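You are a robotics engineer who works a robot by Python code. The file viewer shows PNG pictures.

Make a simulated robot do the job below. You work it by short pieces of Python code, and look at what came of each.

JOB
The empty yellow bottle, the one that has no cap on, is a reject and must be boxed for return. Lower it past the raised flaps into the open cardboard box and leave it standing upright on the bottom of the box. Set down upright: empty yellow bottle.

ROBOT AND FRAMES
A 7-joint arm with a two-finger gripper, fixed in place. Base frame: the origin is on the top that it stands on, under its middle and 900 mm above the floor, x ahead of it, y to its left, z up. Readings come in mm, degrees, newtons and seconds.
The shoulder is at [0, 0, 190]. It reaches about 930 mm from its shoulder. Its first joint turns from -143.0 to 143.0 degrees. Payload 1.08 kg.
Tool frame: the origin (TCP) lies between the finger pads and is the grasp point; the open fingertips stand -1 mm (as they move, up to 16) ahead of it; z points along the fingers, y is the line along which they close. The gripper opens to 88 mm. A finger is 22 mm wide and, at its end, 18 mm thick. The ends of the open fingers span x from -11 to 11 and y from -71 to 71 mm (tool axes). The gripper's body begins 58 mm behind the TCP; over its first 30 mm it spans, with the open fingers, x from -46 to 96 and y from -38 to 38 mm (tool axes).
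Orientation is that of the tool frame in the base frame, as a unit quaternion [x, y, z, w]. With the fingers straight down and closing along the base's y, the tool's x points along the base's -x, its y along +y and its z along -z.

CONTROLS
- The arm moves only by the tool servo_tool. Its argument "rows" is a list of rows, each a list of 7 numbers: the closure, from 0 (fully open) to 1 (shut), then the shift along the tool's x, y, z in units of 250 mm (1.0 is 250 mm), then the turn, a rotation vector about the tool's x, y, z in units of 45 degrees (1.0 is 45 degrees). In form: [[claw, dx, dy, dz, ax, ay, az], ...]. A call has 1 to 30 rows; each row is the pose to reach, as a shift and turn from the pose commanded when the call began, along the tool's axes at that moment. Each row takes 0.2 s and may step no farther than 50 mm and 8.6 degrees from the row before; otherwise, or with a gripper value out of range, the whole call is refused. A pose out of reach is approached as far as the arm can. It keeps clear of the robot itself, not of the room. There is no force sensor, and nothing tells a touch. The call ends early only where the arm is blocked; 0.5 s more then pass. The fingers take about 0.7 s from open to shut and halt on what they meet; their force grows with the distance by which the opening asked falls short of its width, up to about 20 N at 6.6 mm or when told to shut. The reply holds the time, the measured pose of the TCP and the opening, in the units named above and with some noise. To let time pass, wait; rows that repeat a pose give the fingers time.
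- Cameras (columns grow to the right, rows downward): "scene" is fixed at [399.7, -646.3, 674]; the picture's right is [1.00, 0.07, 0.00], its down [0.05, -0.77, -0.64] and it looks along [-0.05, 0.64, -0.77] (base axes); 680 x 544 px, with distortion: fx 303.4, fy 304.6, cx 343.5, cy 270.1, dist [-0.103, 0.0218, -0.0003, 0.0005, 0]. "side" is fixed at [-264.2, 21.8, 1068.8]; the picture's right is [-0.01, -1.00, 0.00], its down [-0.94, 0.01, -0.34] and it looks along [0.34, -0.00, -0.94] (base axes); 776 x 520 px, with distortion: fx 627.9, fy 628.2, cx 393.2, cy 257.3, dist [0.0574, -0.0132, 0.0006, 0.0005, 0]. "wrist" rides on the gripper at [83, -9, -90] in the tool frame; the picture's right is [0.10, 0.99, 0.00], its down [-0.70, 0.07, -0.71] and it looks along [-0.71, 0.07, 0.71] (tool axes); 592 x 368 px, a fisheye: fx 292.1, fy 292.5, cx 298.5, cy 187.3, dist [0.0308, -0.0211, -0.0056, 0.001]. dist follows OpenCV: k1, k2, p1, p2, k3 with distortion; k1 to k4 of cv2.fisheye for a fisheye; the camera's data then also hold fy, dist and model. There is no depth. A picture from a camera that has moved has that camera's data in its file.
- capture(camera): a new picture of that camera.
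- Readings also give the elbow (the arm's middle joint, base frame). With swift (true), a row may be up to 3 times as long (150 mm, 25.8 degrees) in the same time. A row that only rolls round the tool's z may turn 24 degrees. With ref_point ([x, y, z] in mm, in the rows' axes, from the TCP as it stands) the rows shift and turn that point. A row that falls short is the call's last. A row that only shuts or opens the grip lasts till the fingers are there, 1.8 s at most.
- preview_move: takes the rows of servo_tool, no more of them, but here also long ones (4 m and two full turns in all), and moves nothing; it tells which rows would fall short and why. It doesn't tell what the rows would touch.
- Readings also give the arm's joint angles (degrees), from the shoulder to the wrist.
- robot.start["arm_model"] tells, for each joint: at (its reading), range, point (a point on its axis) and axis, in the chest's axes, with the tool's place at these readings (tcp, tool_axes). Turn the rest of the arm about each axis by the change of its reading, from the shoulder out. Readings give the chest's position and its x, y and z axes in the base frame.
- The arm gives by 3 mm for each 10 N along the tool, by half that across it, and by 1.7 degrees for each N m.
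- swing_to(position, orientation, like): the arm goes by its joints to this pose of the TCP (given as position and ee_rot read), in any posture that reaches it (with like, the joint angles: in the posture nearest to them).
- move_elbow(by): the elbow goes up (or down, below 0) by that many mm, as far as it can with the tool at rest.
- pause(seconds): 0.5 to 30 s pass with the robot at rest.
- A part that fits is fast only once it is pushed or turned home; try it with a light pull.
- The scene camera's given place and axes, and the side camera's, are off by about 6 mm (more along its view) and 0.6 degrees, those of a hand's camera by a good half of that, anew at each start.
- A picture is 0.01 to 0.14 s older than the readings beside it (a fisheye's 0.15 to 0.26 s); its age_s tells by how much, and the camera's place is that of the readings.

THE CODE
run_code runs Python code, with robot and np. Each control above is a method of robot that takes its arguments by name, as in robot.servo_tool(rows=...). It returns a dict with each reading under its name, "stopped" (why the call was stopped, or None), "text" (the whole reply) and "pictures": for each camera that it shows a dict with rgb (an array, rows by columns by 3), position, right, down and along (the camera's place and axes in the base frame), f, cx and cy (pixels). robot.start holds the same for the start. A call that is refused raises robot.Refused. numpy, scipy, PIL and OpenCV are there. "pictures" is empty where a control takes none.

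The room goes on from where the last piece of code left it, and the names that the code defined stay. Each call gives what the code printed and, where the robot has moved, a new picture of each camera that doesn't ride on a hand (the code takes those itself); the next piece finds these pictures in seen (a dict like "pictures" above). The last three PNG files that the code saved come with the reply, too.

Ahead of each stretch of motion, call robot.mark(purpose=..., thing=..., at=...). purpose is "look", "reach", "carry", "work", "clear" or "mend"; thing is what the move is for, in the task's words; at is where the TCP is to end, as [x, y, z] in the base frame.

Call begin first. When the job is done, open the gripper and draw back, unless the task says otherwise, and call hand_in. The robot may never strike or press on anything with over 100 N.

Request:
begin()

```text
The code runs in /workdir/runs/start0.
clock: 0.0
position: [449.4, 178.8, 355.4]
ee_rot: [0.001, 1.0, 0.0, 0.0]
grip_width: 87.9
joint angles: [-21.5, 13.5, -0.1, 10.5, 0.2, 32.6, 21.7]
elbow: [273.4, 107.3, 588.7]
chest position: [1.2, -0.1, 275.4]
chest axes: [[1.0, -0.0004, 0.0], [0.0004, 1.0, 0.0], [0.0, 0.0, 1.0]]
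at 0 s; pictures: scene, side
```

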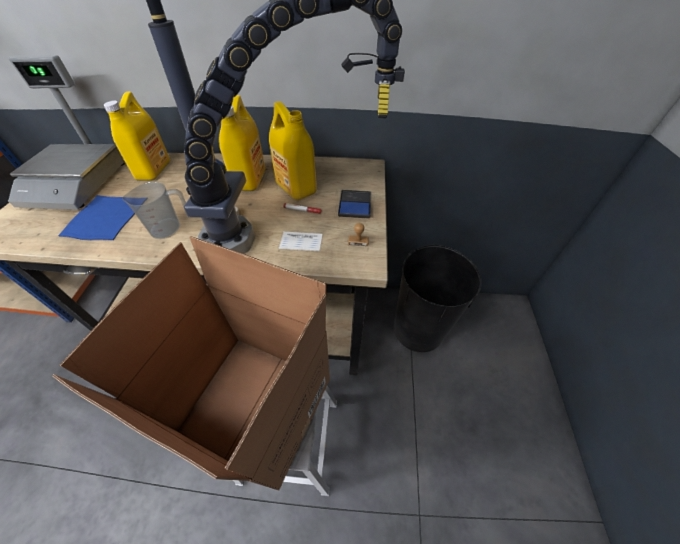

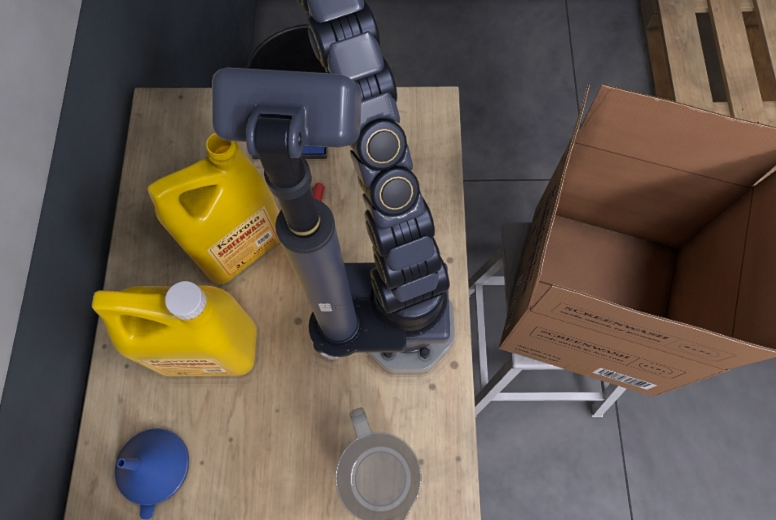

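```python
import numpy as np, cv2
from PIL import Image
print({k:v for k,v in robot.start.items() if k not in('pictures',)})
for c,p in robot.start['pictures'].items():
    print(c,{k:v for k,v in p.items() if k!='rgb'})
w=robot.capture(camera='wrist')
print(w['text'])
print({k:v for k,v in w['pictures']['wrist'].items() if k!='rgb'})
def save(rgb,name,box=None,s=2):
    im=Image.fromarray(np.asarray(rgb).astype(np.uint8))
    if box: im=im.crop(box)
    im=im.resize((int(im.width*s),int(im.height*s)),Image.BICUBIC); im.save(name)
S0=robot.start['pictures']
save(S0['scene']['rgb'],'a.png',(80,60,400,280),4)
save(S0['side']['rgb'],'b.png',(70,90,370,390),4)
save(w['pictures']['wrist']['rgb'],'c.png',None,2)
```

```text
{'stopped': None, 'text': 'clock: 0.0\nposition: [449.4, 178.8, 355.4]\nee_rot: [0.001, 1.0, 0.0, 0.0]\ngrip_width: 87.9\njoint angles: [-21.5, 13.5, -0.1, 10.5, 0.2, 32.6, 21.7]\nelbow: [273.4, 107.3, 588.7]\nchest position: [1.2, -0.1, 275.4]\nchest axes: [[1.0, -0.0004, 0.0], [0.0004, 1.0, 0.0], [0.0, 0.0, 1.0]]', 'clock': 0.0, 'position': [449.4, 178.8, 355.4], 'ee_rot': [0.001, 1.0, 0.0, 0.0], 'grip_width': 87.9, 'joint angles': [-21.5, 13.5, -0.1, 10.5, 0.2, 32.6, 21.7], 'elbow': [273.4, 107.3, 588.7], 'chest position': [1.2, -0.1, 275.4], 'chest axes': [[1.0, -0.0004, 0.0], [0.0004, 1.0, 0.0], [0.0, 0.0, 1.0]], 'arm_model': {'at': [-21.5, 13.5, -0.11, 10.46, 0.17, 32.56, 21.71], 'range': [[-141.0, 141.0], [-24.0, 37.0], [-36.0, 36.0], [-17.0, 37.0], [-164.0, 164.0], [-39.0, 39.0], [-172.0, 172.0]], 'point': [[0.0, 0.0, -85.0], [35.9, 14.1, 104.5], [103.6, 40.9, 189.7], [273.0, 108.6, 311.9], [324.7, 129.1, 319.4], [449.4, 178.7, 255.7], [449.3, 178.7, 195.7]], 'axis': [[0.0, 0.0, -1.0], [-1.0997, 2.7912, 0.0], [1.4148, 0.5574, -1.2992], [-1.4759, 3.7178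, -0.0122], [0.921, 0.366, 0.1335], [-1.108, 2.7879, -0.0001], [-0.0002, -0.0001, -1.0]], 'slides': [False, False, False, False, False, False, False], 'tcp': [449.3, 178.7, 80.8], 'tool_axes': [[-1.0, 0.0005, 0.0002], [0.0005, 1.0, -0.0001], [-0.0002, -0.0001, -1.0]]}}
scene {'position': array([ 399.7, -646.3,  674. ]), 'right': array([0.9975, 0.0708, 0.    ]), 'down': array([ 0.0545, -0.7677, -0.6385]), 'along': array([-0.0452,  0.6369, -0.7696]), 'f': 303.4, 'cx': 343.5, 'cy': 270.1, 'fy': 304.6, 'dist': array([-0.103 ,  0.0218, -0.0003,  0.0005,  0.    ]), 'model': 'radial', 'age_s': 0.112}
wrist {'position': array([365. , 168.5, 446.4]), 'right': array([-0.1019,  0.9948, -0.0011]), 'down': array([0.7015, 0.0726, 0.7091]), 'along': array([ 0.7054,  0.0715, -0.7051]), 'f': 292.1, 'cx': 298.5, 'cy': 187.3, 'fy': 292.5, 'dist': array([ 0.0308, -0.0211, -0.0056,  0.001 ]), 'model': 'fisheye', 'age_s': 0.214}
side {'position': array([-264.2,   21.8, 1068.8]), 'right': array([-0.0144, -0.9999,  0.    ]), 'down': array([-0.9394,  0.0136, -0.3425]), 'along': array([ 0.3424, -0.0049, -0.9395]), 'f': 627.9, 'cx': 393.2, 'cy': 257.3, 'fy': 628.2, 'dist': array([ 0.0574, -0.0132,  0.0006,  0.0005,  0.    ]), 'model': 'radial', 'age_s': 0.112}
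taken
{'position': array([365. , 168.5, 446.4]), 'right': array([-0.1019,  0.9948, -0.0011]), 'down': array([0.7015, 0.0726, 0.7091]), 'along': array([ 0.7054,  0.0715, -0.7051]), 'f': 292.1, 'cx': 298.5, 'cy': 187.3, 'fy': 292.5, 'dist': array([ 0.0308, -0.0211, -0.0056,  0.001 ]), 'model': 'fisheye', 'age_s': 0.214}
at 0 s; pictures: a.png, b.png, c.png
```

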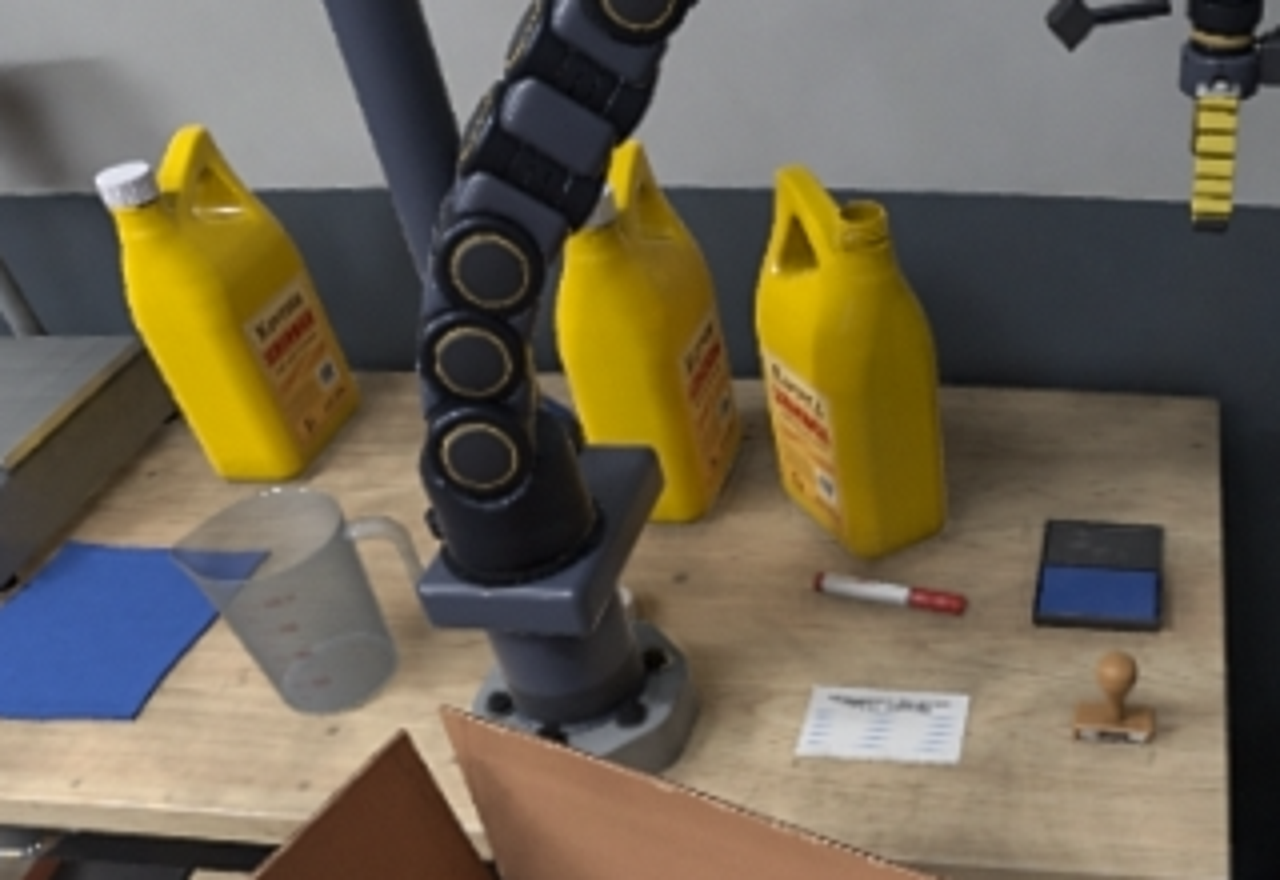

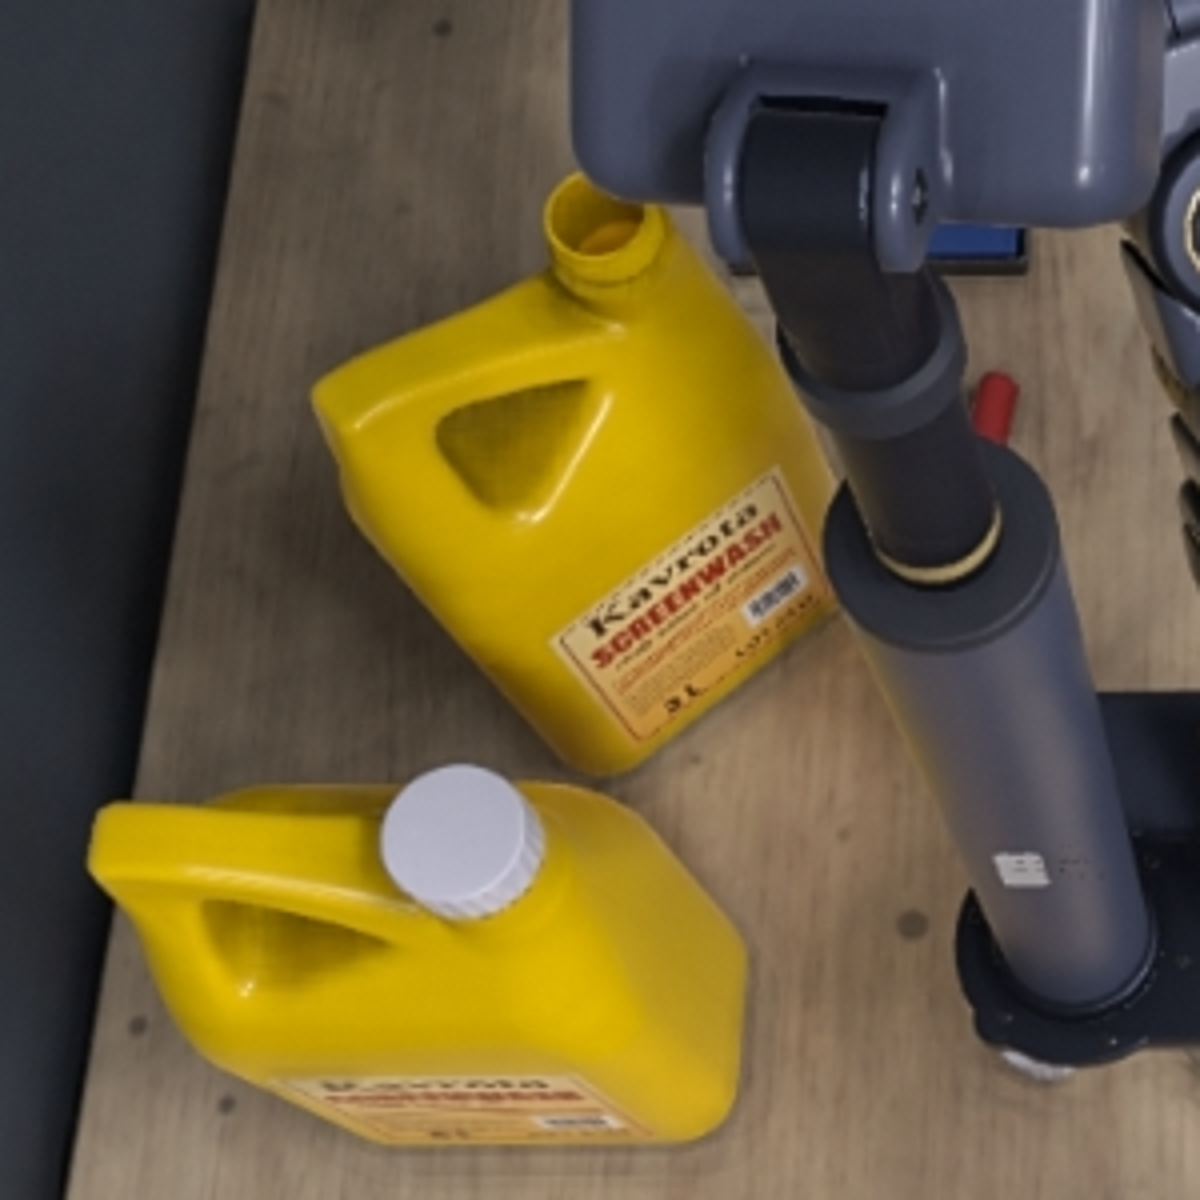

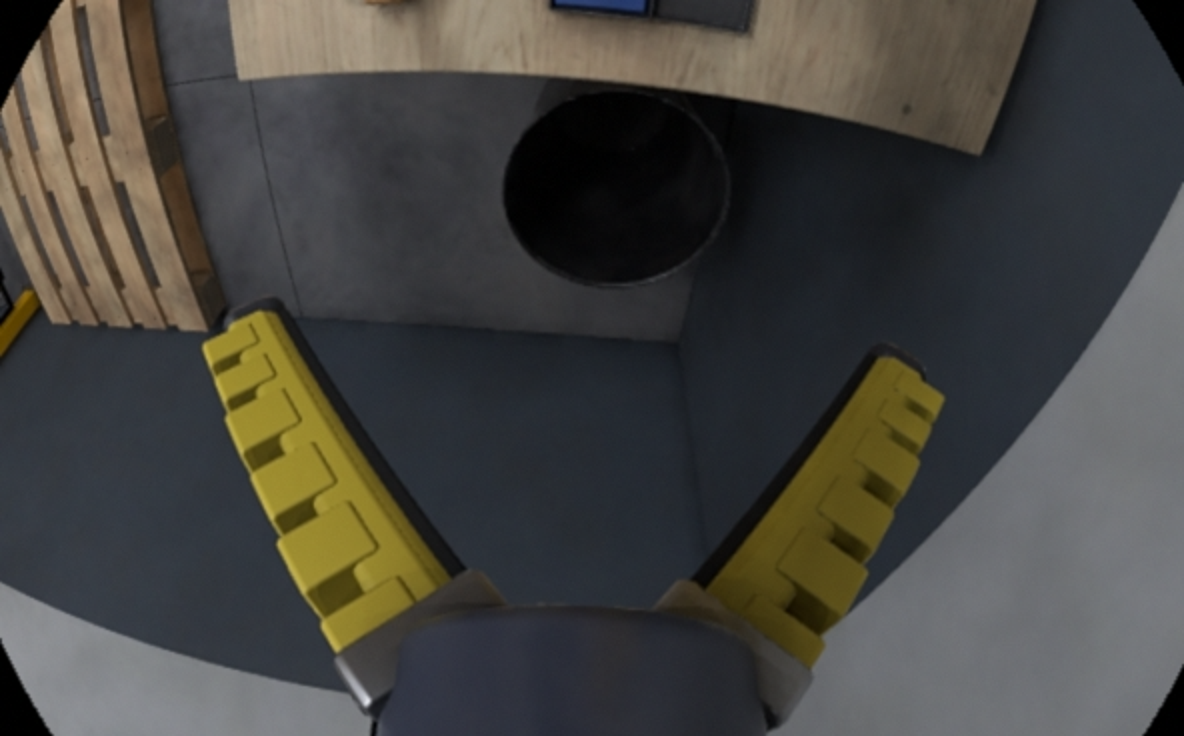

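```python
from scipy.spatial.transform import Rotation as Rot
def KD(p):
    K=np.array([[p['f'],0,p['cx']],[0,p.get('fy',p['f']),p['cy']],[0,0,1.]]); return K,np.array(p['dist'],float)
def CR(p):
    R=np.array([p['right'],p['down'],p['along']],float)
    u,_,vt=np.linalg.svd(R); return u@vt
def ray(p,uv):
    K,D=KD(p); a=np.array(uv,float).reshape(1,1,2)
    if p['model']=='fisheye': n=cv2.fisheye.undistortPoints(a,K,D.reshape(4,1))
    else: n=cv2.undistortPointsIter(a,K,D,None,None,(3,100,1e-9))
    d=CR(p).T@np.array([n[0,0,0],n[0,0,1],1]); return np.array(p['position'],float),d/np.linalg.norm(d)
def proj(p,X):
    K,D=KD(p); X=np.array(X,float).reshape(-1,3); Xc=(X-p['position'])@CR(p).T
    if p['model']=='fisheye': uv,_=cv2.fisheye.projectPoints(Xc.reshape(-1,1,3),np.zeros(3),np.zeros(3),K,D.reshape(4,1))
    else: uv,_=cv2.projectPoints(Xc,np.zeros(3),np.zeros(3),K,D)
    return uv.reshape(-1,2)
def onz(p,uv,z):
    o,d=ray(p,uv); return o+d*(z-o[2])/d[2]
def tri(*obs):
    A=np.zeros((3,3));b=np.zeros(3);rs=[ray(p,uv) for p,uv in obs]
    for o,d in rs:
        M=np.eye(3)-np.outer(d,d);A+=M;b+=M@o
    X=np.linalg.solve(A,b)
    return X.round(1),[round(float(np.linalg.norm(np.cross(X-o,d))),1) for o,d in rs]
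def grid(p,name,box,s,step=20,pts=None):
    rgb=np.asarray(p['rgb']).astype(np.uint8)
    im=np.array(Image.fromarray(rgb).crop(box).resize(((box[2]-box[0])*s,(box[3]-box[1])*s),Image.BICUBIC))
    for u in range((box[0]//step+1)*step,box[2],step):
        x=int((u-box[0]+.5)*s); cv2.line(im,(x,0),(x,8),(0,255,255),1); cv2.putText(im,str(u),(x-12,20),0,.4,(0,255,255),1)
    for v in range((box[1]//step+1)*step,box[3],step):
        y=int((v-box[1]+.5)*s); cv2.line(im,(0,y),(8,y),(0,255,255),1); cv2.putText(im,str(v),(10,y+4),0,.4,(0,255,255),1)
    if pts is not None:
        for u,v in proj(p,pts): cv2.circle(im,(int((u-box[0]+.5)*s),int((v-box[1]+.5)*s)),2,(255,0,255),-1)
    Image.fromarray(im).save(name)
sc,sd=S0['scene'],S0['side']
grid(sc,'a.png',(40,220,360,510),4)
grid(sd,'b.png',(460,70,776,430),3)
grid(sc,'c.png',(210,85,340,215),8,10)
```

```text
at 0 s; pictures: a.png, b.png, c.png
```

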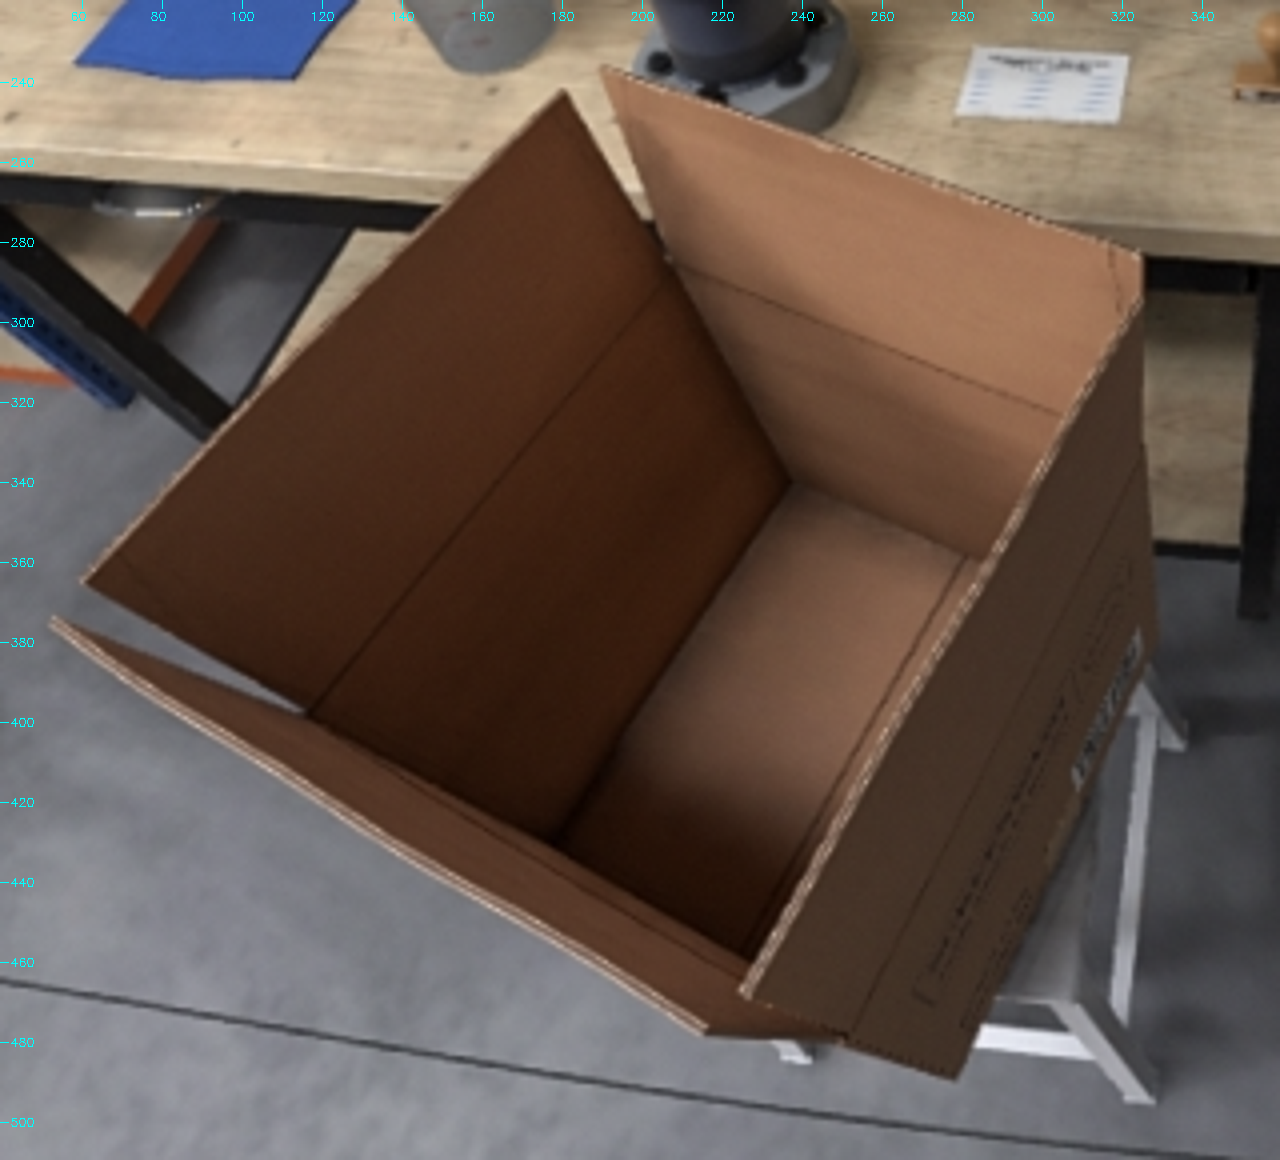

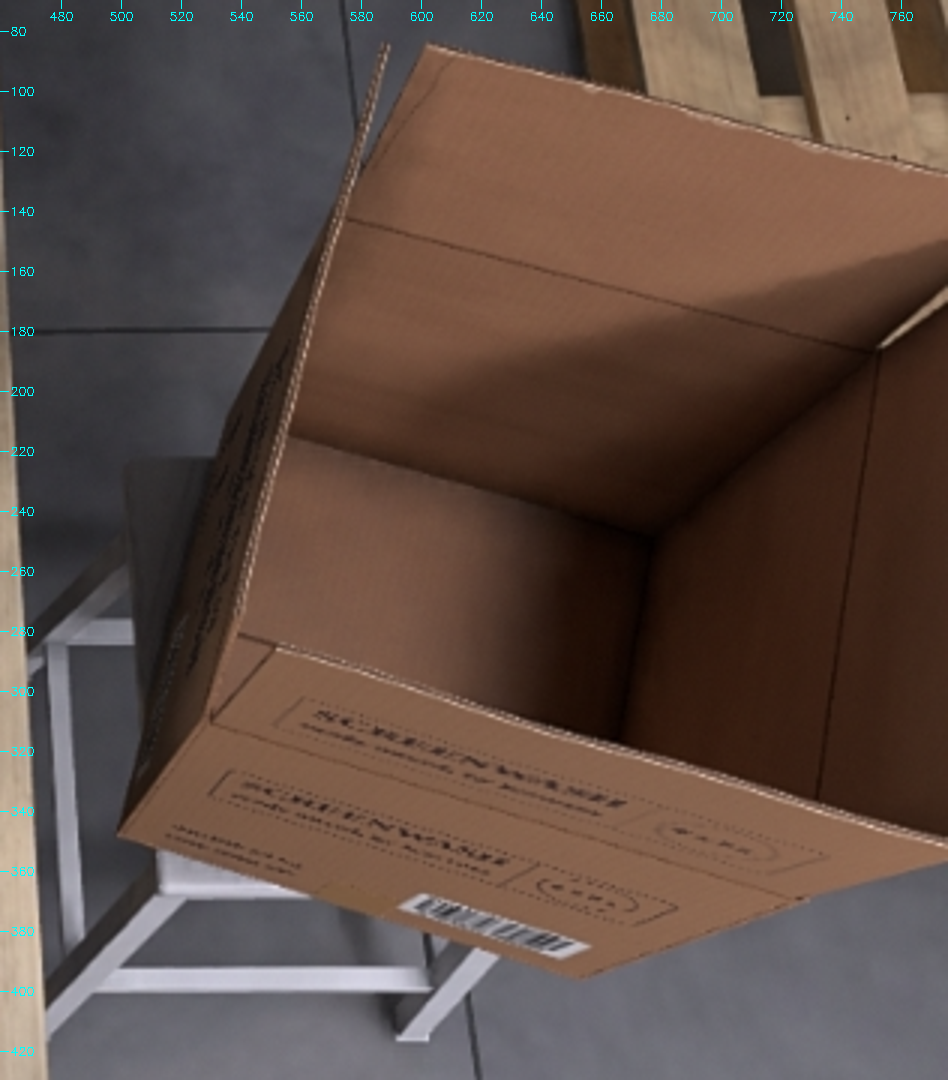

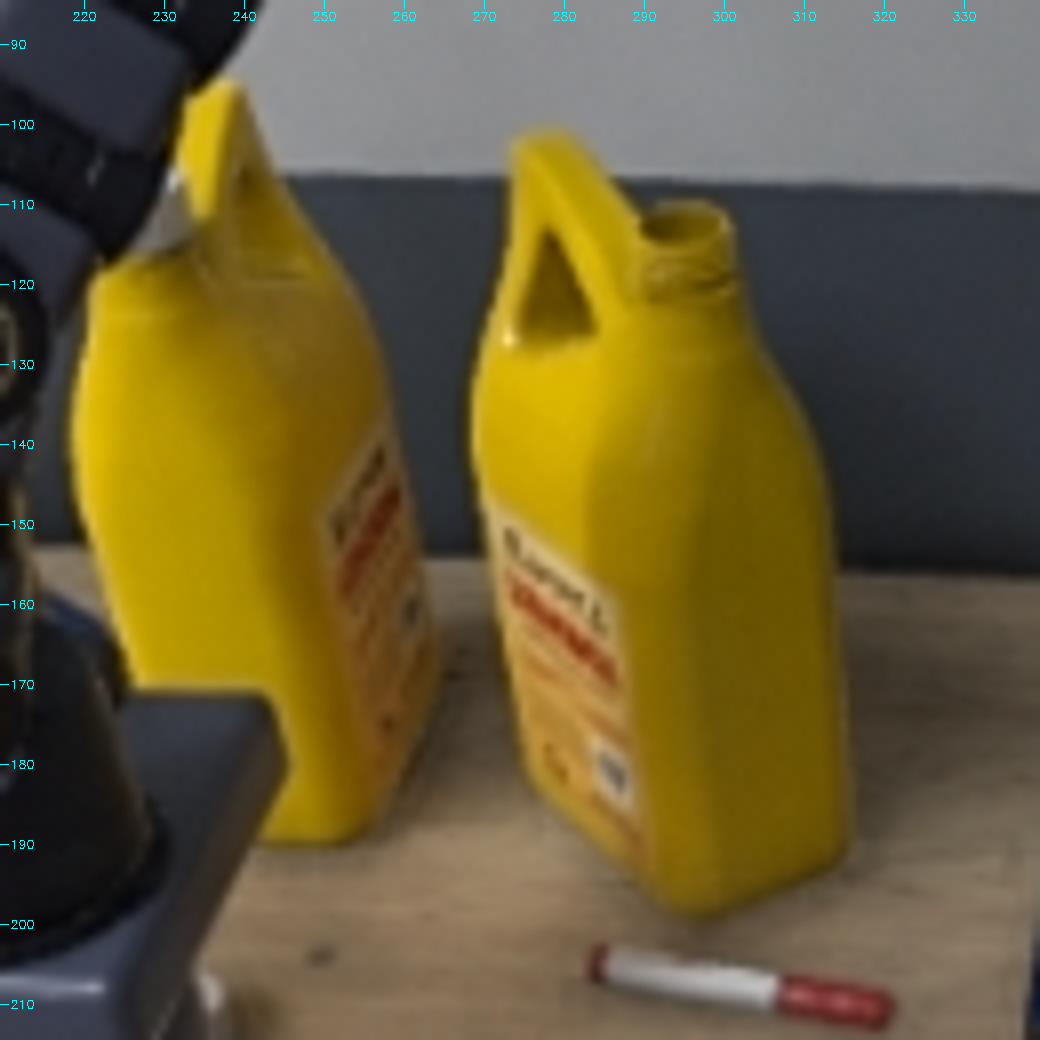

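```python
def P(box,s,x,y): return (box[0]+x/s-.5, box[1]+y/s-.5)
A=lambda x,y:P((40,220),4,x,y); B=lambda x,y:P((460,70),3,x,y); C=lambda x,y:P((210,85),8,x,y); Dd=lambda x,y:P((70,90),4,x,y)
print('table corner +x -y',tri((sc,(386.5,279.5)),(sd,(458,87))))
print('table corner +x +y',tri((sc,(385,160)),(sd,(135,88))))
print('flap near robot, -x end',tri((sc,A(603,67)),(sd,B(237,634))))
print('flap near robot, +x end',tri((sc,A(1142,255)),(sd,B(388,45))))
print('flap -x, +y end',tri((sc,A(565,91)),(sd,B(276,646))))
print('flap +x, +y end',tri((sc,A(1140,298)),(sd,B(428,45))))
print('rim -x+y',tri((sc,A(670,260)),(sd,B(212,722))))
print('rim -x-y',tri((sc,A(308,712)),(sd,B(806,900))))
print('rim +x-y',tri((sc,A(845,1042)),(sd,B(879,349))))
print('rim +x+y',tri((sc,A(1145,447)),(sd,B(340,217))))
print('bot -x+y',tri((sc,A(792,481)),(sd,B(119,833))))
print('bot -x-y',tri((sc,A(555,842)),(sd,B(580,980))))
print('bot +x-y',tri((sc,A(957,1078)),(sd,B(652,541))))
print('neck',tri((sc,C(682,222)),(sd,Dd(595,214))))
print('handle top end',tri((sc,C(545,138)),(sd,Dd(330,400))))
grid(sd,'a.png',(130,110,300,300),6,10)
grid(sd,'b.png',(190,0,480,400),3,20)
grid(sc,'c.png',(120,0,430,270),4,20)
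```

```text
table corner +x -y (array([ 482.8, -117.9,    4.6]), [0.1, 0.1])
table corner +x +y (array([491.6, 524.1,  -1.4]), [0.6, 0.6])
flap near robot, -x end (array([  14.4, -188.1,  206.6]), [4.4, 4.4])
flap near robot, +x end (array([ 338.8, -299.2,  211.3]), [1.0, 1.0])
flap -x, +y end (array([   4.5, -207.8,  209.2]), [0.6, 0.6])
flap +x, +y end (array([ 340.4, -321.7,  208. ]), [0.7, 0.7])
rim -x+y (array([  10.2, -208.6,   54.3]), [1.9, 1.9])
rim -x-y (array([ -89.3, -511.4,   51.4]), [3.3, 3.3])
rim +x-y (array([ 233.1, -620.4,   49.9]), [0.6, 0.6])
rim +x+y (array([ 332.5, -315.8,   48. ]), [3.4, 3.4])
bot -x+y (array([   9.9, -208.3, -252.5]), [1.9, 1.9])
bot -x-y (array([ -90.7, -510.4, -253.7]), [3.3, 3.3])
bot +x-y (array([ 228.9, -619.8, -260.2]), [0.1, 0.1])
neck (array([189.6, 258.8, 298.8]), [0.6, 0.6])
handle top end (array([119. , 341.8, 297.9]), [0.1, 0.1])
at 0 s; pictures: a.png, b.png, c.png
```

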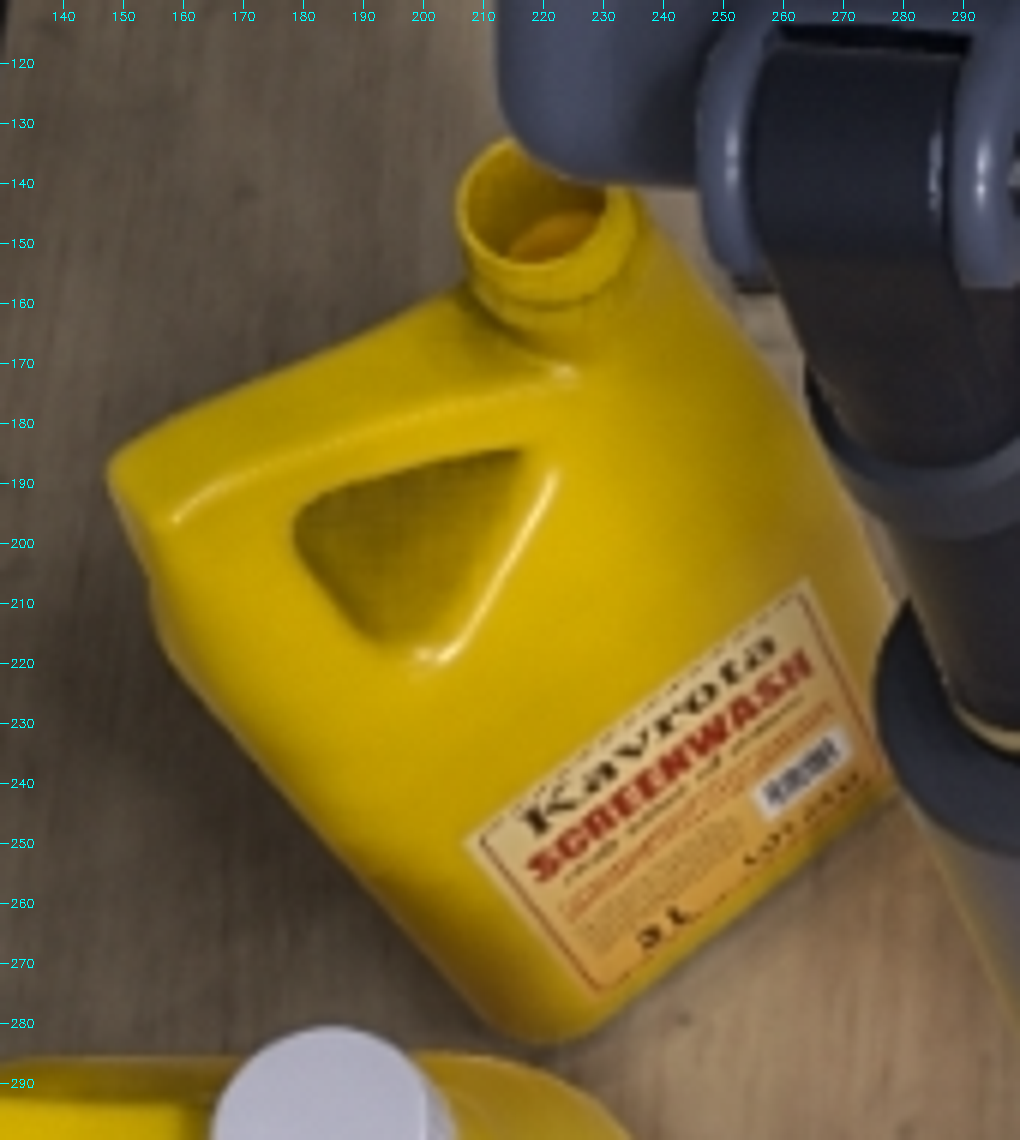

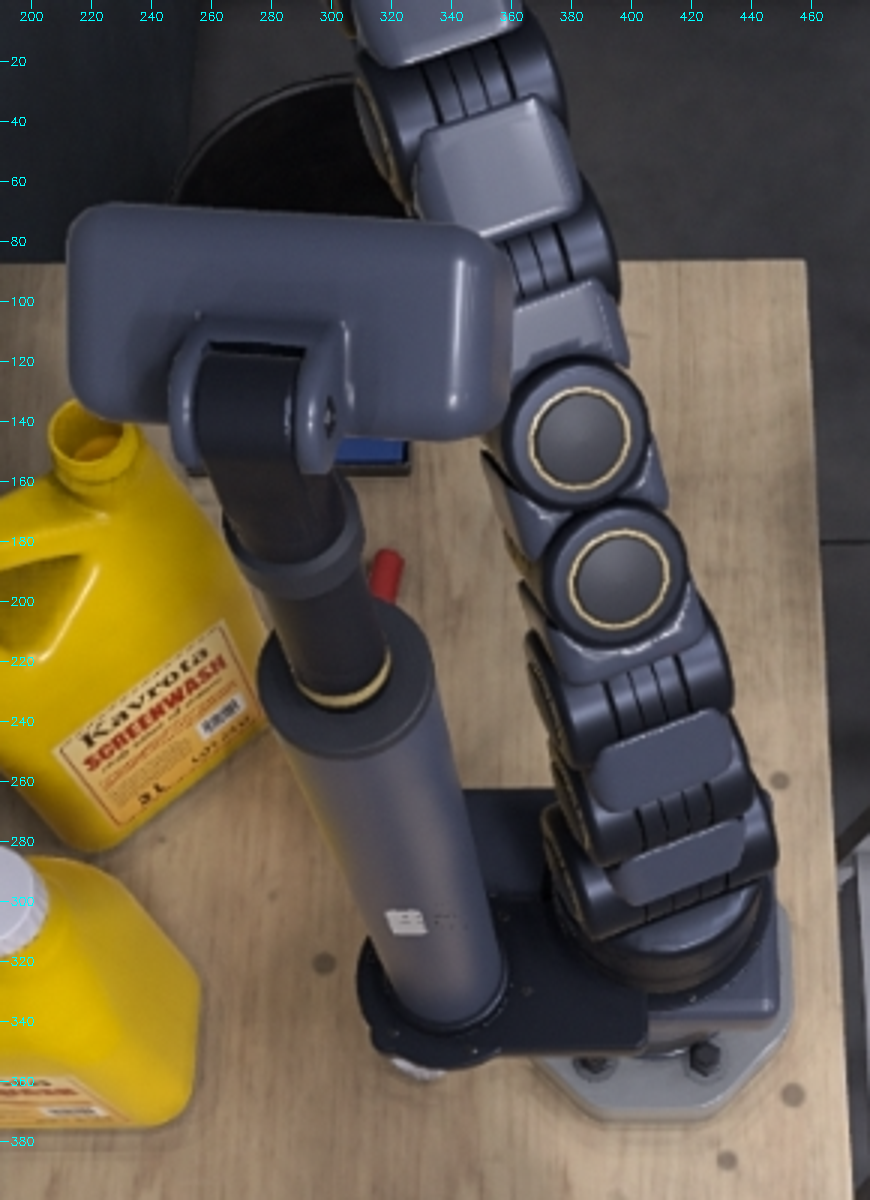

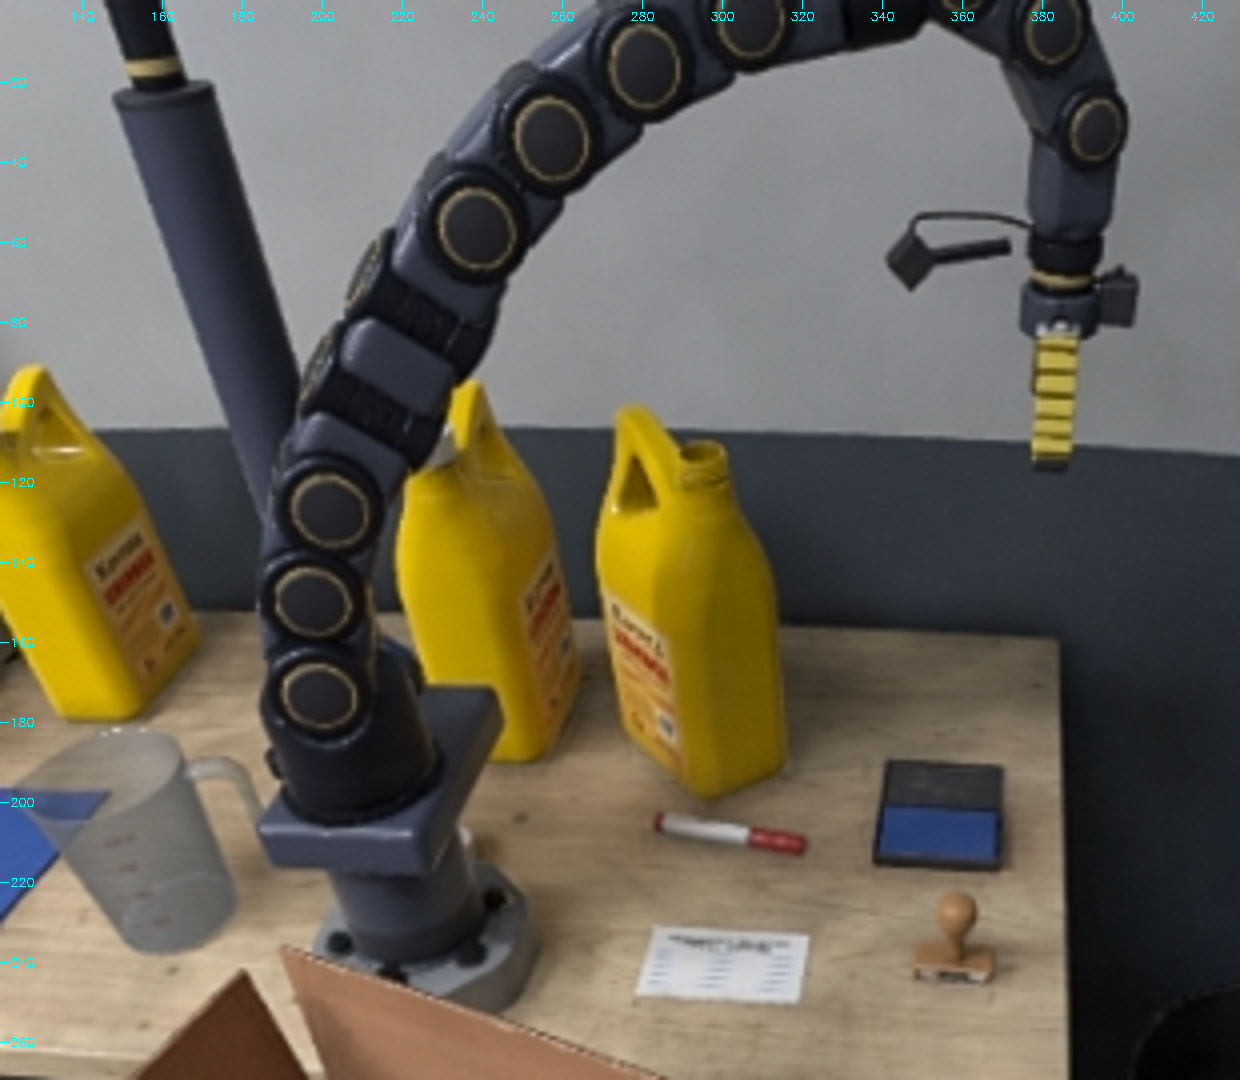

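```python
E=lambda x,y:P((130,110),6,x,y)
tl,_=tri((sc,C(486,497)),(sd,E(464,838)));print(tl,_)
tr,_=tri((sc,C(616,598)),(sd,E(806,578)));print(tr,_)
bl,_=tri((sc,C(530,768)),(sd,E(598,1003)));print(bl,_)
d=tl-tr;print('label dir',np.degrees(np.arctan2(d[1],d[0])))
# direction from horizontal label edge in side camera only
for z in (150,160):
    a=onz(sd,E(464,838),z);b=onz(sd,E(806,578),z);d=a-b;print(z,a,b,np.degrees(np.arctan2(d[1],d[0])))
neck=np.array([189.6,258.8,298.8]); 
def onplane(p,uv,p0,n):
    o,d=ray(p,uv);return o+d*((p0-o)@n)/(d@n)
ang=np.radians(130.); es=np.array([np.cos(ang),np.sin(ang),0]); et=np.array([np.sin(ang),-np.cos(ang),0])
def st(X): return np.round([(X-neck)@es,(X-neck)@et,X[2]],1)
print('label',st(tl),st(tr),st(bl))
print('top edge near (t=-12)',[st(onplane(sd,E(*q),neck-12*et,et)) for q in [(175,520),(230,480),(300,450),(400,415),(480,395),(560,375)]])
print('top edge far (t=+12)',[st(onplane(sd,E(*q),neck+12*et,et)) for q in [(108,465),(170,420),(300,362),(400,315),(465,285)]])
print('hole (t=-14)',[st(onplane(sd,E(*q),neck-14*et,et)) for q in [(295,520),(330,492),(420,465),(525,450),(380,640)]])
print('foot',st(onz(sd,E(550,1042),3)),st(onz(sc,C(690,912),3)),st(onz(sc,C(848,850),3)),st(onz(sc,C(530,785),3)))
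print('other cap',tri((sd,(185.5,300)),(sc,(227,108))))
F=lambda x,y:P((190,0),3,x,y);G=lambda x,y:P((120,0),4,x,y)
print('post top',tri((sd,F(345,675)),(sc,G(164,92))))
print('post centre at heights',[onz(sd,F(290,300),z).round() for z in (650,700,750)])
```

```text
[ 82.4 302.3 163.9] [0.7, 0.7]
[154.9 219.9 164.8] [0.4, 0.4]
[ 81.2 300.3  30.3] [1.8, 1.8]
label dir 131.34307441974417
150 [ 88.41116364 307.11134183 150.        ] [161.38133023 222.89321525 150.        ] 130.90704869974013
160 [ 84.57342786 304.00608126 160.        ] [156.74940456 220.70456467 160.        ] 130.90704869974013
label [102.2 -54.2 163.9] [ -7.5 -51.6 164.8] [101.5 -56.4  30.3]
top edge near (t=-12) [array([107.8, -12. , 293.2]), array([ 92.9, -12. , 293.8]), array([ 76.5, -12. , 287.5]), array([ 53.3, -12. , 275.5]), array([ 35. , -12. , 262.7]), array([ 16.1, -12. , 249.3])]
top edge far (t=+12) [array([111.5,  12. , 289. ]), array([ 94.6,  12. , 289.8]), array([ 63.2,  12. , 279.3]), array([ 37.9,  12. , 271.8]), array([ 21.1,  12. , 266.5])]
hole (t=-14) [array([ 86.8, -14. , 267.8]), array([ 76.6, -14. , 269. ]), array([ 56., -14., 256.]), array([ 32.8, -14. , 233.9]), array([ 87.7, -14. , 200. ])]
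foot [118.8 -43.4   3. ] [ -6.  -37.4   3. ] [-9.  45.1  3. ] [127.1 -49.7   3. ]
other cap (array([-33.1, 284.6, 298.7]), [4.6, 4.6])
post top (array([-44.5,  98. , 558.7]), [2.0, 2.0])
post centre at heights [array([ 20., 101., 650.]), array([-14.,  92., 700.]), array([-48.,  82., 750.])]
at 0 s; pictures: none, as the robot has not moved
```

```python
from scipy.interpolate import CubicSpline, PchipInterpolator
def Rdown(xdeg):
    a=np.radians(xdeg); x=np.array([np.cos(a),np.sin(a),0]); z=np.array([0,0,-1.]); return np.column_stack([x,np.cross(z,x),z])
cmd={'p':np.array([449.35,178.75,355.5]),'R':Rdown(180)}
def rows_for(poses,base=None):
    base=base or cmd; out=[]
    for c,p,R in poses:
        d=base['R'].T@(np.array(p)-base['p'])/250; r=Rot.from_matrix(base['R'].T@R).as_rotvec(degrees=True)/45
        out.append([float(c)]+[float(v) for v in d]+[float(v) for v in r])
    return out
ang=np.radians(131.); es=np.array([np.cos(ang),np.sin(ang),0]); et=np.array([np.sin(ang),-np.cos(ang),0])
g=neck+60*es; g[2]=265; print(g)
def pol(r,a,z): return np.array([r*np.cos(np.radians(a)),r*np.sin(np.radians(a)),z])
bc=np.array([121.,-414.,0])
way=[(0,[330,260,370],Rdown(160)),(0,g+[0,0,90],Rdown(131)),(0,g,Rdown(131)),(1,g+[0,0,80],Rdown(131)),(1,pol(370,45,430),Rdown(112)),(1,pol(400,20,500),Rdown(85)),(1,pol(420,-10,530),Rdown(52)),(1,pol(430,-40,535),Rdown(20)),(1,bc+[0,0,535],Rdown(-18.5)),(1,bc+[0,0,400],Rdown(-18.5)),(1,bc+[0,0,250],Rdown(-18.5)),(1,bc+[0,0,100],Rdown(-18.5)),(1,bc+[0,0,5],Rdown(-18.5))]
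r=robot.preview_move(rows=rows_for(way)); print(r)
```

```text
[150.23645826 304.08257481 265.        ]
{'stopped': None, 'text': 'would fall short: row 6, 7, 8, 9, 10, 11, 12, 13 (row 6: joint 6 at its end (1 is at the shoulder); short by 37.0 mm and 5.0 degrees; another posture of the arm reaches the last pose)', 'would fall short': 'row 6, 7, 8, 9, 10, 11, 12, 13 (row 6: joint 6 at its end (1 is at the shoulder); short by 37.0 mm and 5.0 degrees; another posture of the arm reaches the last pose)', 'pictures': {}}
at 0 s; pictures: scene, side
```

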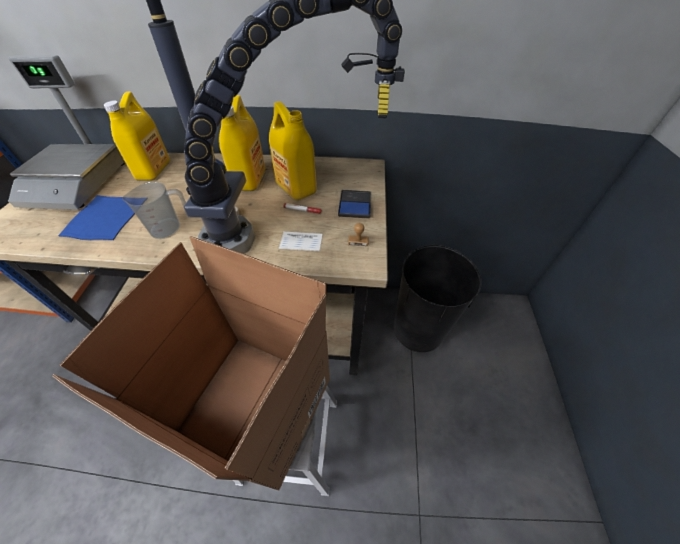

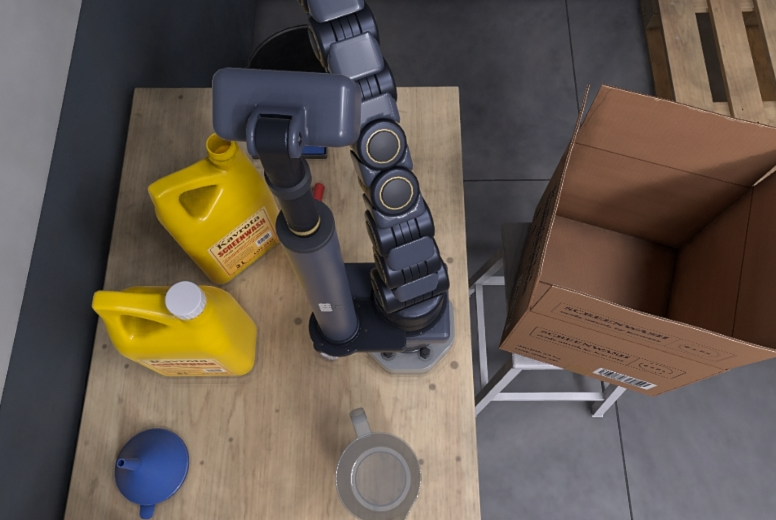

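```python
import re,time
def Rt(xdeg,tilt):
    # tool x heading xdeg; fingers lean toward that heading by tilt
    return Rdown(xdeg)@Rot.from_euler('y',tilt,degrees=True).as_matrix()
print(Rt(0,20).round(2))
def short(poses):
    r=robot.preview_move(rows=rows_for(poses)); t=r['text']
    m=re.search(r'would fall short: row ([\d, ]+)',t)
    return ([int(x) for x in m.group(1).replace(' ','').split(',') if x] if m else []),t
t0=time.time()
for tilt in (0,10,15,20):
  out=[]
  for rr in (300,350,400,430,470,520):
    zs=list(np.arange(400,640,10))
    # x toward robot here, lean outward = negative tilt
    poses=[(0,pol(rr,0,z),Rt(180,-tilt)) for z in zs]
    s,t=short(poses)
    out.append((rr,int(zs[s[0]-1]-10) if s else '>630'))
  print(tilt,out,time.time()-t0)
print(t)
```

```text
[[ 0.94  0.    0.34]
 [ 0.   -1.    0.  ]
 [ 0.34  0.   -0.94]]
0 [(300, 510), (350, 500), (400, 480), (430, 460), (470, 430), (520, 390)] 1.665489912033081
10 [(300, 560), (350, 550), (400, 530), (430, 510), (470, 490), (520, 450)] 3.1025803089141846
15 [(300, 580), (350, 570), (400, 560), (430, 540), (470, 520), (520, 480)] 4.557633876800537
20 [(300, 600), (350, 600), (400, 580), (430, 570), (470, 550), (520, 510)] 5.915089130401611
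would fall short: row 13, 14, 15, 16, 17, 18, 19, 20, 21, 22, 23, 24 (row 13: joint 6 at its end (1 is at the shoulder); short by 10.0 mm and 0.0 degrees; no clear posture reaches the last pose from here; it does with the tool turned by [0.0, -30.0, 0.0] degrees about the base axes)
at 0 s; pictures: scene, side
```

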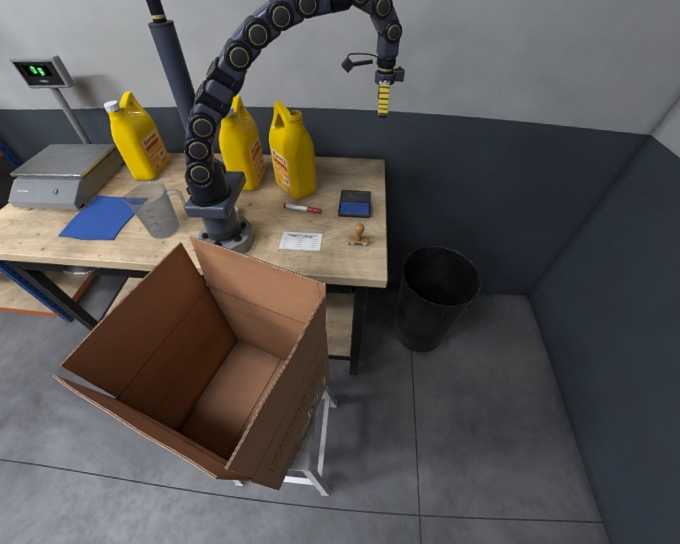

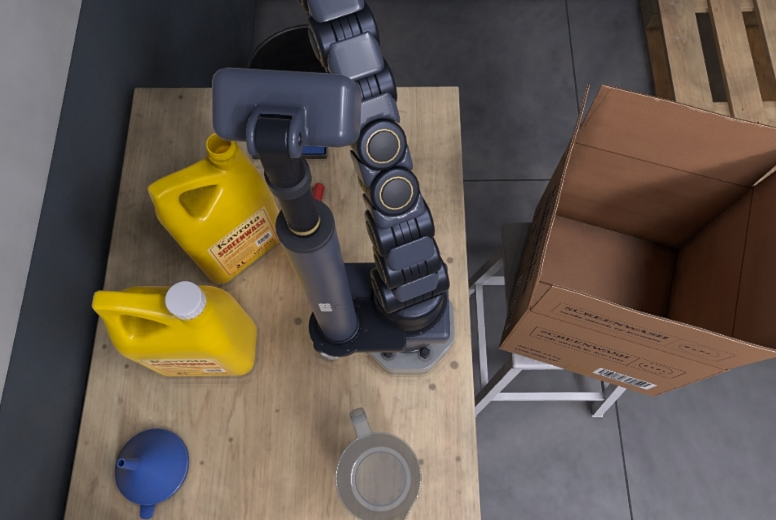

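```python
def rx(a): return Rot.from_euler('x',a,degrees=True).as_matrix()
def ry(a): return Rot.from_euler('y',a,degrees=True).as_matrix()
def rz(a): return Rot.from_euler('z',a,degrees=True).as_matrix()
def fk(q):
    R=rz(-q[0]);p=np.array([0,0,275.]);pts=[p.copy()]
    def adv(L):
        nonlocal p; p=p+R[:,2]*L; pts.append(p.copy())
    for i in range(3): R=R@ry(q[1]);adv(56)
    for i in range(2): R=R@rx(q[2]);adv(56)
    for i in range(4): R=R@ry(q[3]);adv(56)
    R=R@rz(q[4]);adv(54)
    for i in range(2): R=R@ry(q[5]);adv(56)
    R=R@ry(q[5]);adv(60)
    R=R@rz(q[6]);adv(115)
    return p,R,np.array(pts)
q0=np.array(robot.start['arm_model']['at']);p,R,pts=fk(q0);print(p,R.round(3))
lim=np.array(robot.start['arm_model']['range'])
def ik(p,R,q):
    q=q.copy();W=np.array([1,3,2,4,1,3,1.])
    for it in range(60):
        p0,R0,_=fk(q);e=np.r_[p-p0,Rot.from_matrix(R@R0.T).as_rotvec()*300]
        if np.linalg.norm(e)<.05:break
        J=np.zeros((6,7))
        for i in range(7):
            qq=q.copy();qq[i]+=.01;p1,R1,_=fk(qq);J[:,i]=np.r_[p1-p0,Rot.from_matrix(R1@R0.T).as_rotvec()*300]/.01
        Jw=J/W;dq=Jw.T@np.linalg.solve(Jw@Jw.T+.01*np.eye(6),e)/W
        q=np.clip(q+dq*min(1,5/np.abs(dq).max()),lim[:,0],lim[:,1])
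    return q,np.linalg.norm(e)
def route(sign,T,hb):
    H=lambda h,t=T: Rt(h,t) if sign>0 else Rt(h+180,-t)
    first=Rt(155,T/2) if sign>0 else Rt(245,-T/2)
    ax=H(131)[:,2]
    w=[(0,[330,260,380],first),(0,g-ax*90,H(131)),(0,g,H(131)),(1,g+[0,0,70],H(131))]
    for f,rr,z in [(.15,345,410),(.3,360,470),(.5,375,515),(.7,390,525),(.85,405,525)]:
        a=63.7+f*(-73.7-63.7); rel=67.3+min(1,f/.6)*((hb+73.7)-67.3)
        w.append((1,pol(rr,a,z),H(a+rel)))
    for z in (510,400,250,100,5): w.append((1,bc+[0,0,z],H(hb)))
    return w
for sign,hb in ((1,-55),(-1,-74),(-1,-108)):
    w=route(sign,12,hb);print(sign,hb,short(w)[1]);q=q0.copy()
    for c,p,R in w:
        q,e=ik(np.array(p,float),R,q);print('  ',np.round(p),q.round(),round(e,1))
    P_=fk(q)[2];print(np.c_[np.hypot(P_[:,0],P_[:,1]),P_[:,2]].round().tolist())
```

```text
[449.1957072  178.52476826 355.44905253] [[-1.     0.001 -0.   ]
 [ 0.001  1.    -0.   ]
 [ 0.    -0.    -1.   ]]
1 -55 would fall short: row 8 (row 8: joint 6 at its end (1 is at the shoulder); short by 153.0 mm and 272.0 degrees; another posture of the arm reaches the last pose)
   [330 260 380] [-31.   9.  -3.  15.  10.  32.  59.] 0.0
   [163. 290. 353.] [-46.   1.  -7.  25.  27.  25.  88.] 0.0
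   [150. 304. 265.] [-52.   4.  -8.  29.  34.  18.  83.] 0.0
   [150. 304. 335.] [-49.   2.  -8.  26.  29.  23.  89.] 0.0
   [252. 236. 410.] [-27.   1.  -7.  22.  25.  28. 108.] 0.0
   [333. 138. 470.] [ -7.   2.  -5.  17.  20.  32. 127.] 0.0
   [374. -33. 515.] [ 15.   4.  -3.  12.  13.  36. 150.] 0.0
   [ 329. -209.  525.] [ 34.   6.   1.  10.   3.  37. 161.] 0.0
   [ 243. -324.  525.] [ 47.   7.   4.   9.  -4.  38. 162.] 0.0
   [ 121. -414.  510.] [ 61.   8.   7.   7. -11.  38. 162.] 0.0
   [ 121. -414.  400.] [ 61.   6.  10.  17. -17.  27. 167.] 0.0
   [ 121. -414.  250.] [ 66.   8.  12.  25. -24.  15. 172.] 0.0
   [ 121. -414.  100.] [ 71.  15.   8.  27. -22.   6. 172.] 0.0
   [ 121. -414.    5.] [ 71.  20.   7.  26. -21.   1. 172.] 0.0
[[0.0, 275.0], [19.0, 328.0], [55.0, 370.0], [104.0, 398.0], [152.0, 426.0], [200.0, 453.0], [256.0, 455.0], [307.0, 433.0], [344.0, 391.0], [358.0, 337.0], [372.0, 285.0], [385.0, 231.0], [397.0, 176.0], [409.0, 117.0], [431.0, 5.0]]
-1 -74 every row is in reach
   [330 260 380] [-37.   7.   0.  18.   2.  28. -28.] 0.0
   [163. 290. 353.] [-58.   2.   6.  25.  -0.  23. -75.] 0.0
   [150. 304. 265.] [-59.   4.   6.  29.  -0.  16. -75.] 0.0
   [150. 304. 335.] [-60.   2.   5.  26.   1.  22. -73.] 0.0
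   [252. 236. 410.] [-41.   1.   4.  22.   2.  27. -54.] 0.0
   [333. 138. 470.] [-23.   2.   3.  18.   1.  31. -34.] 0.0
   [374. -33. 515.] [-1.  4.  3. 13. -5. 35. -9.] 0.0
   [ 329. -209.  525.] [ 19.   5.   6.  10. -14.  37.   3.] 0.0
   [ 243. -324.  525.] [ 32.   6.   9.   8. -21.  38.   3.] 0.0
   [ 121. -414.  510.] [ 46.   8.  12.   6. -27.  38.   1.] 0.0
   [ 121. -414.  400.] [ 46.   4.  18.  17. -39.  28.  14.] 0.0
   [ 121. -414.  250.] [ 55.   7.  23.  24. -54.  18.  27.] 0.0
   [ 121. -414.  100.] [ 60.  14.  22.  27. -72.  10.  45.] 0.0
   [ 121. -414.    5.] [ 58.  19.  21.  26. -88.   5.  62.] 0.0
[[0.0, 275.0], [19.0, 328.0], [54.0, 371.0], [101.0, 401.0], [147.0, 428.0], [190.0, 450.0], [243.0, 449.0], [294.0, 425.0], [331.0, 384.0], [348.0, 332.0], [365.0, 283.0], [381.0, 230.0], [395.0, 176.0], [407.0, 117.0], [431.0, 5.0]]
-1 -108 every row is in reach
   [330 260 380] [-37.   7.   0.  18.   2.  28. -28.] 0.0
   [163. 290. 353.] [-58.   2.   6.  25.  -0.  23. -75.] 0.0
   [150. 304. 265.] [-59.   4.   6.  29.  -0.  16. -75.] 0.0
   [150. 304. 335.] [-60.   2.   5.  26.   1.  22. -73.] 0.0
   [252. 236. 410.] [-40.   1.   2.  23.   4.  26. -46.] 0.0
   [333. 138. 470.] [-20.   2.   0.  18.   3.  30. -18.] 0.0
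   [374. -33. 515.] [ 4.  4. -1. 13. -3. 35. 18.] 0.0
   [ 329. -209.  525.] [ 24.   6.   1.  10. -12.  38.  36.] 0.0
   [ 243. -324.  525.] [ 37.   7.   5.   8. -19.  39.  36.] 0.0
   [ 121. -414.  510.] [ 51.   9.   8.   6. -26.  39.  35.] 0.0
   [ 121. -414.  400.] [ 50.   6.  13.  17. -33.  29.  48.] 0.0
   [ 121. -414.  250.] [ 56.   8.  16.  24. -45.  18.  61.] 0.0
   [ 121. -414.  100.] [ 61.  15.  13.  27. -59.   9.  80.] 0.0
   [ 121. -414.    5.] [ 64.  20.   8.  26. -70.   5.  98.] 0.0
[[0.0, 275.0], [19.0, 328.0], [56.0, 370.0], [105.0, 398.0], [153.0, 425.0], [201.0, 451.0], [257.0, 454.0], [308.0, 432.0], [346.0, 390.0], [361.0, 337.0], [377.0, 285.0], [390.0, 231.0], [402.0, 176.0], [412.0, 117.0], [431.0, 5.0]]
at 0 s; pictures: scene, side
```

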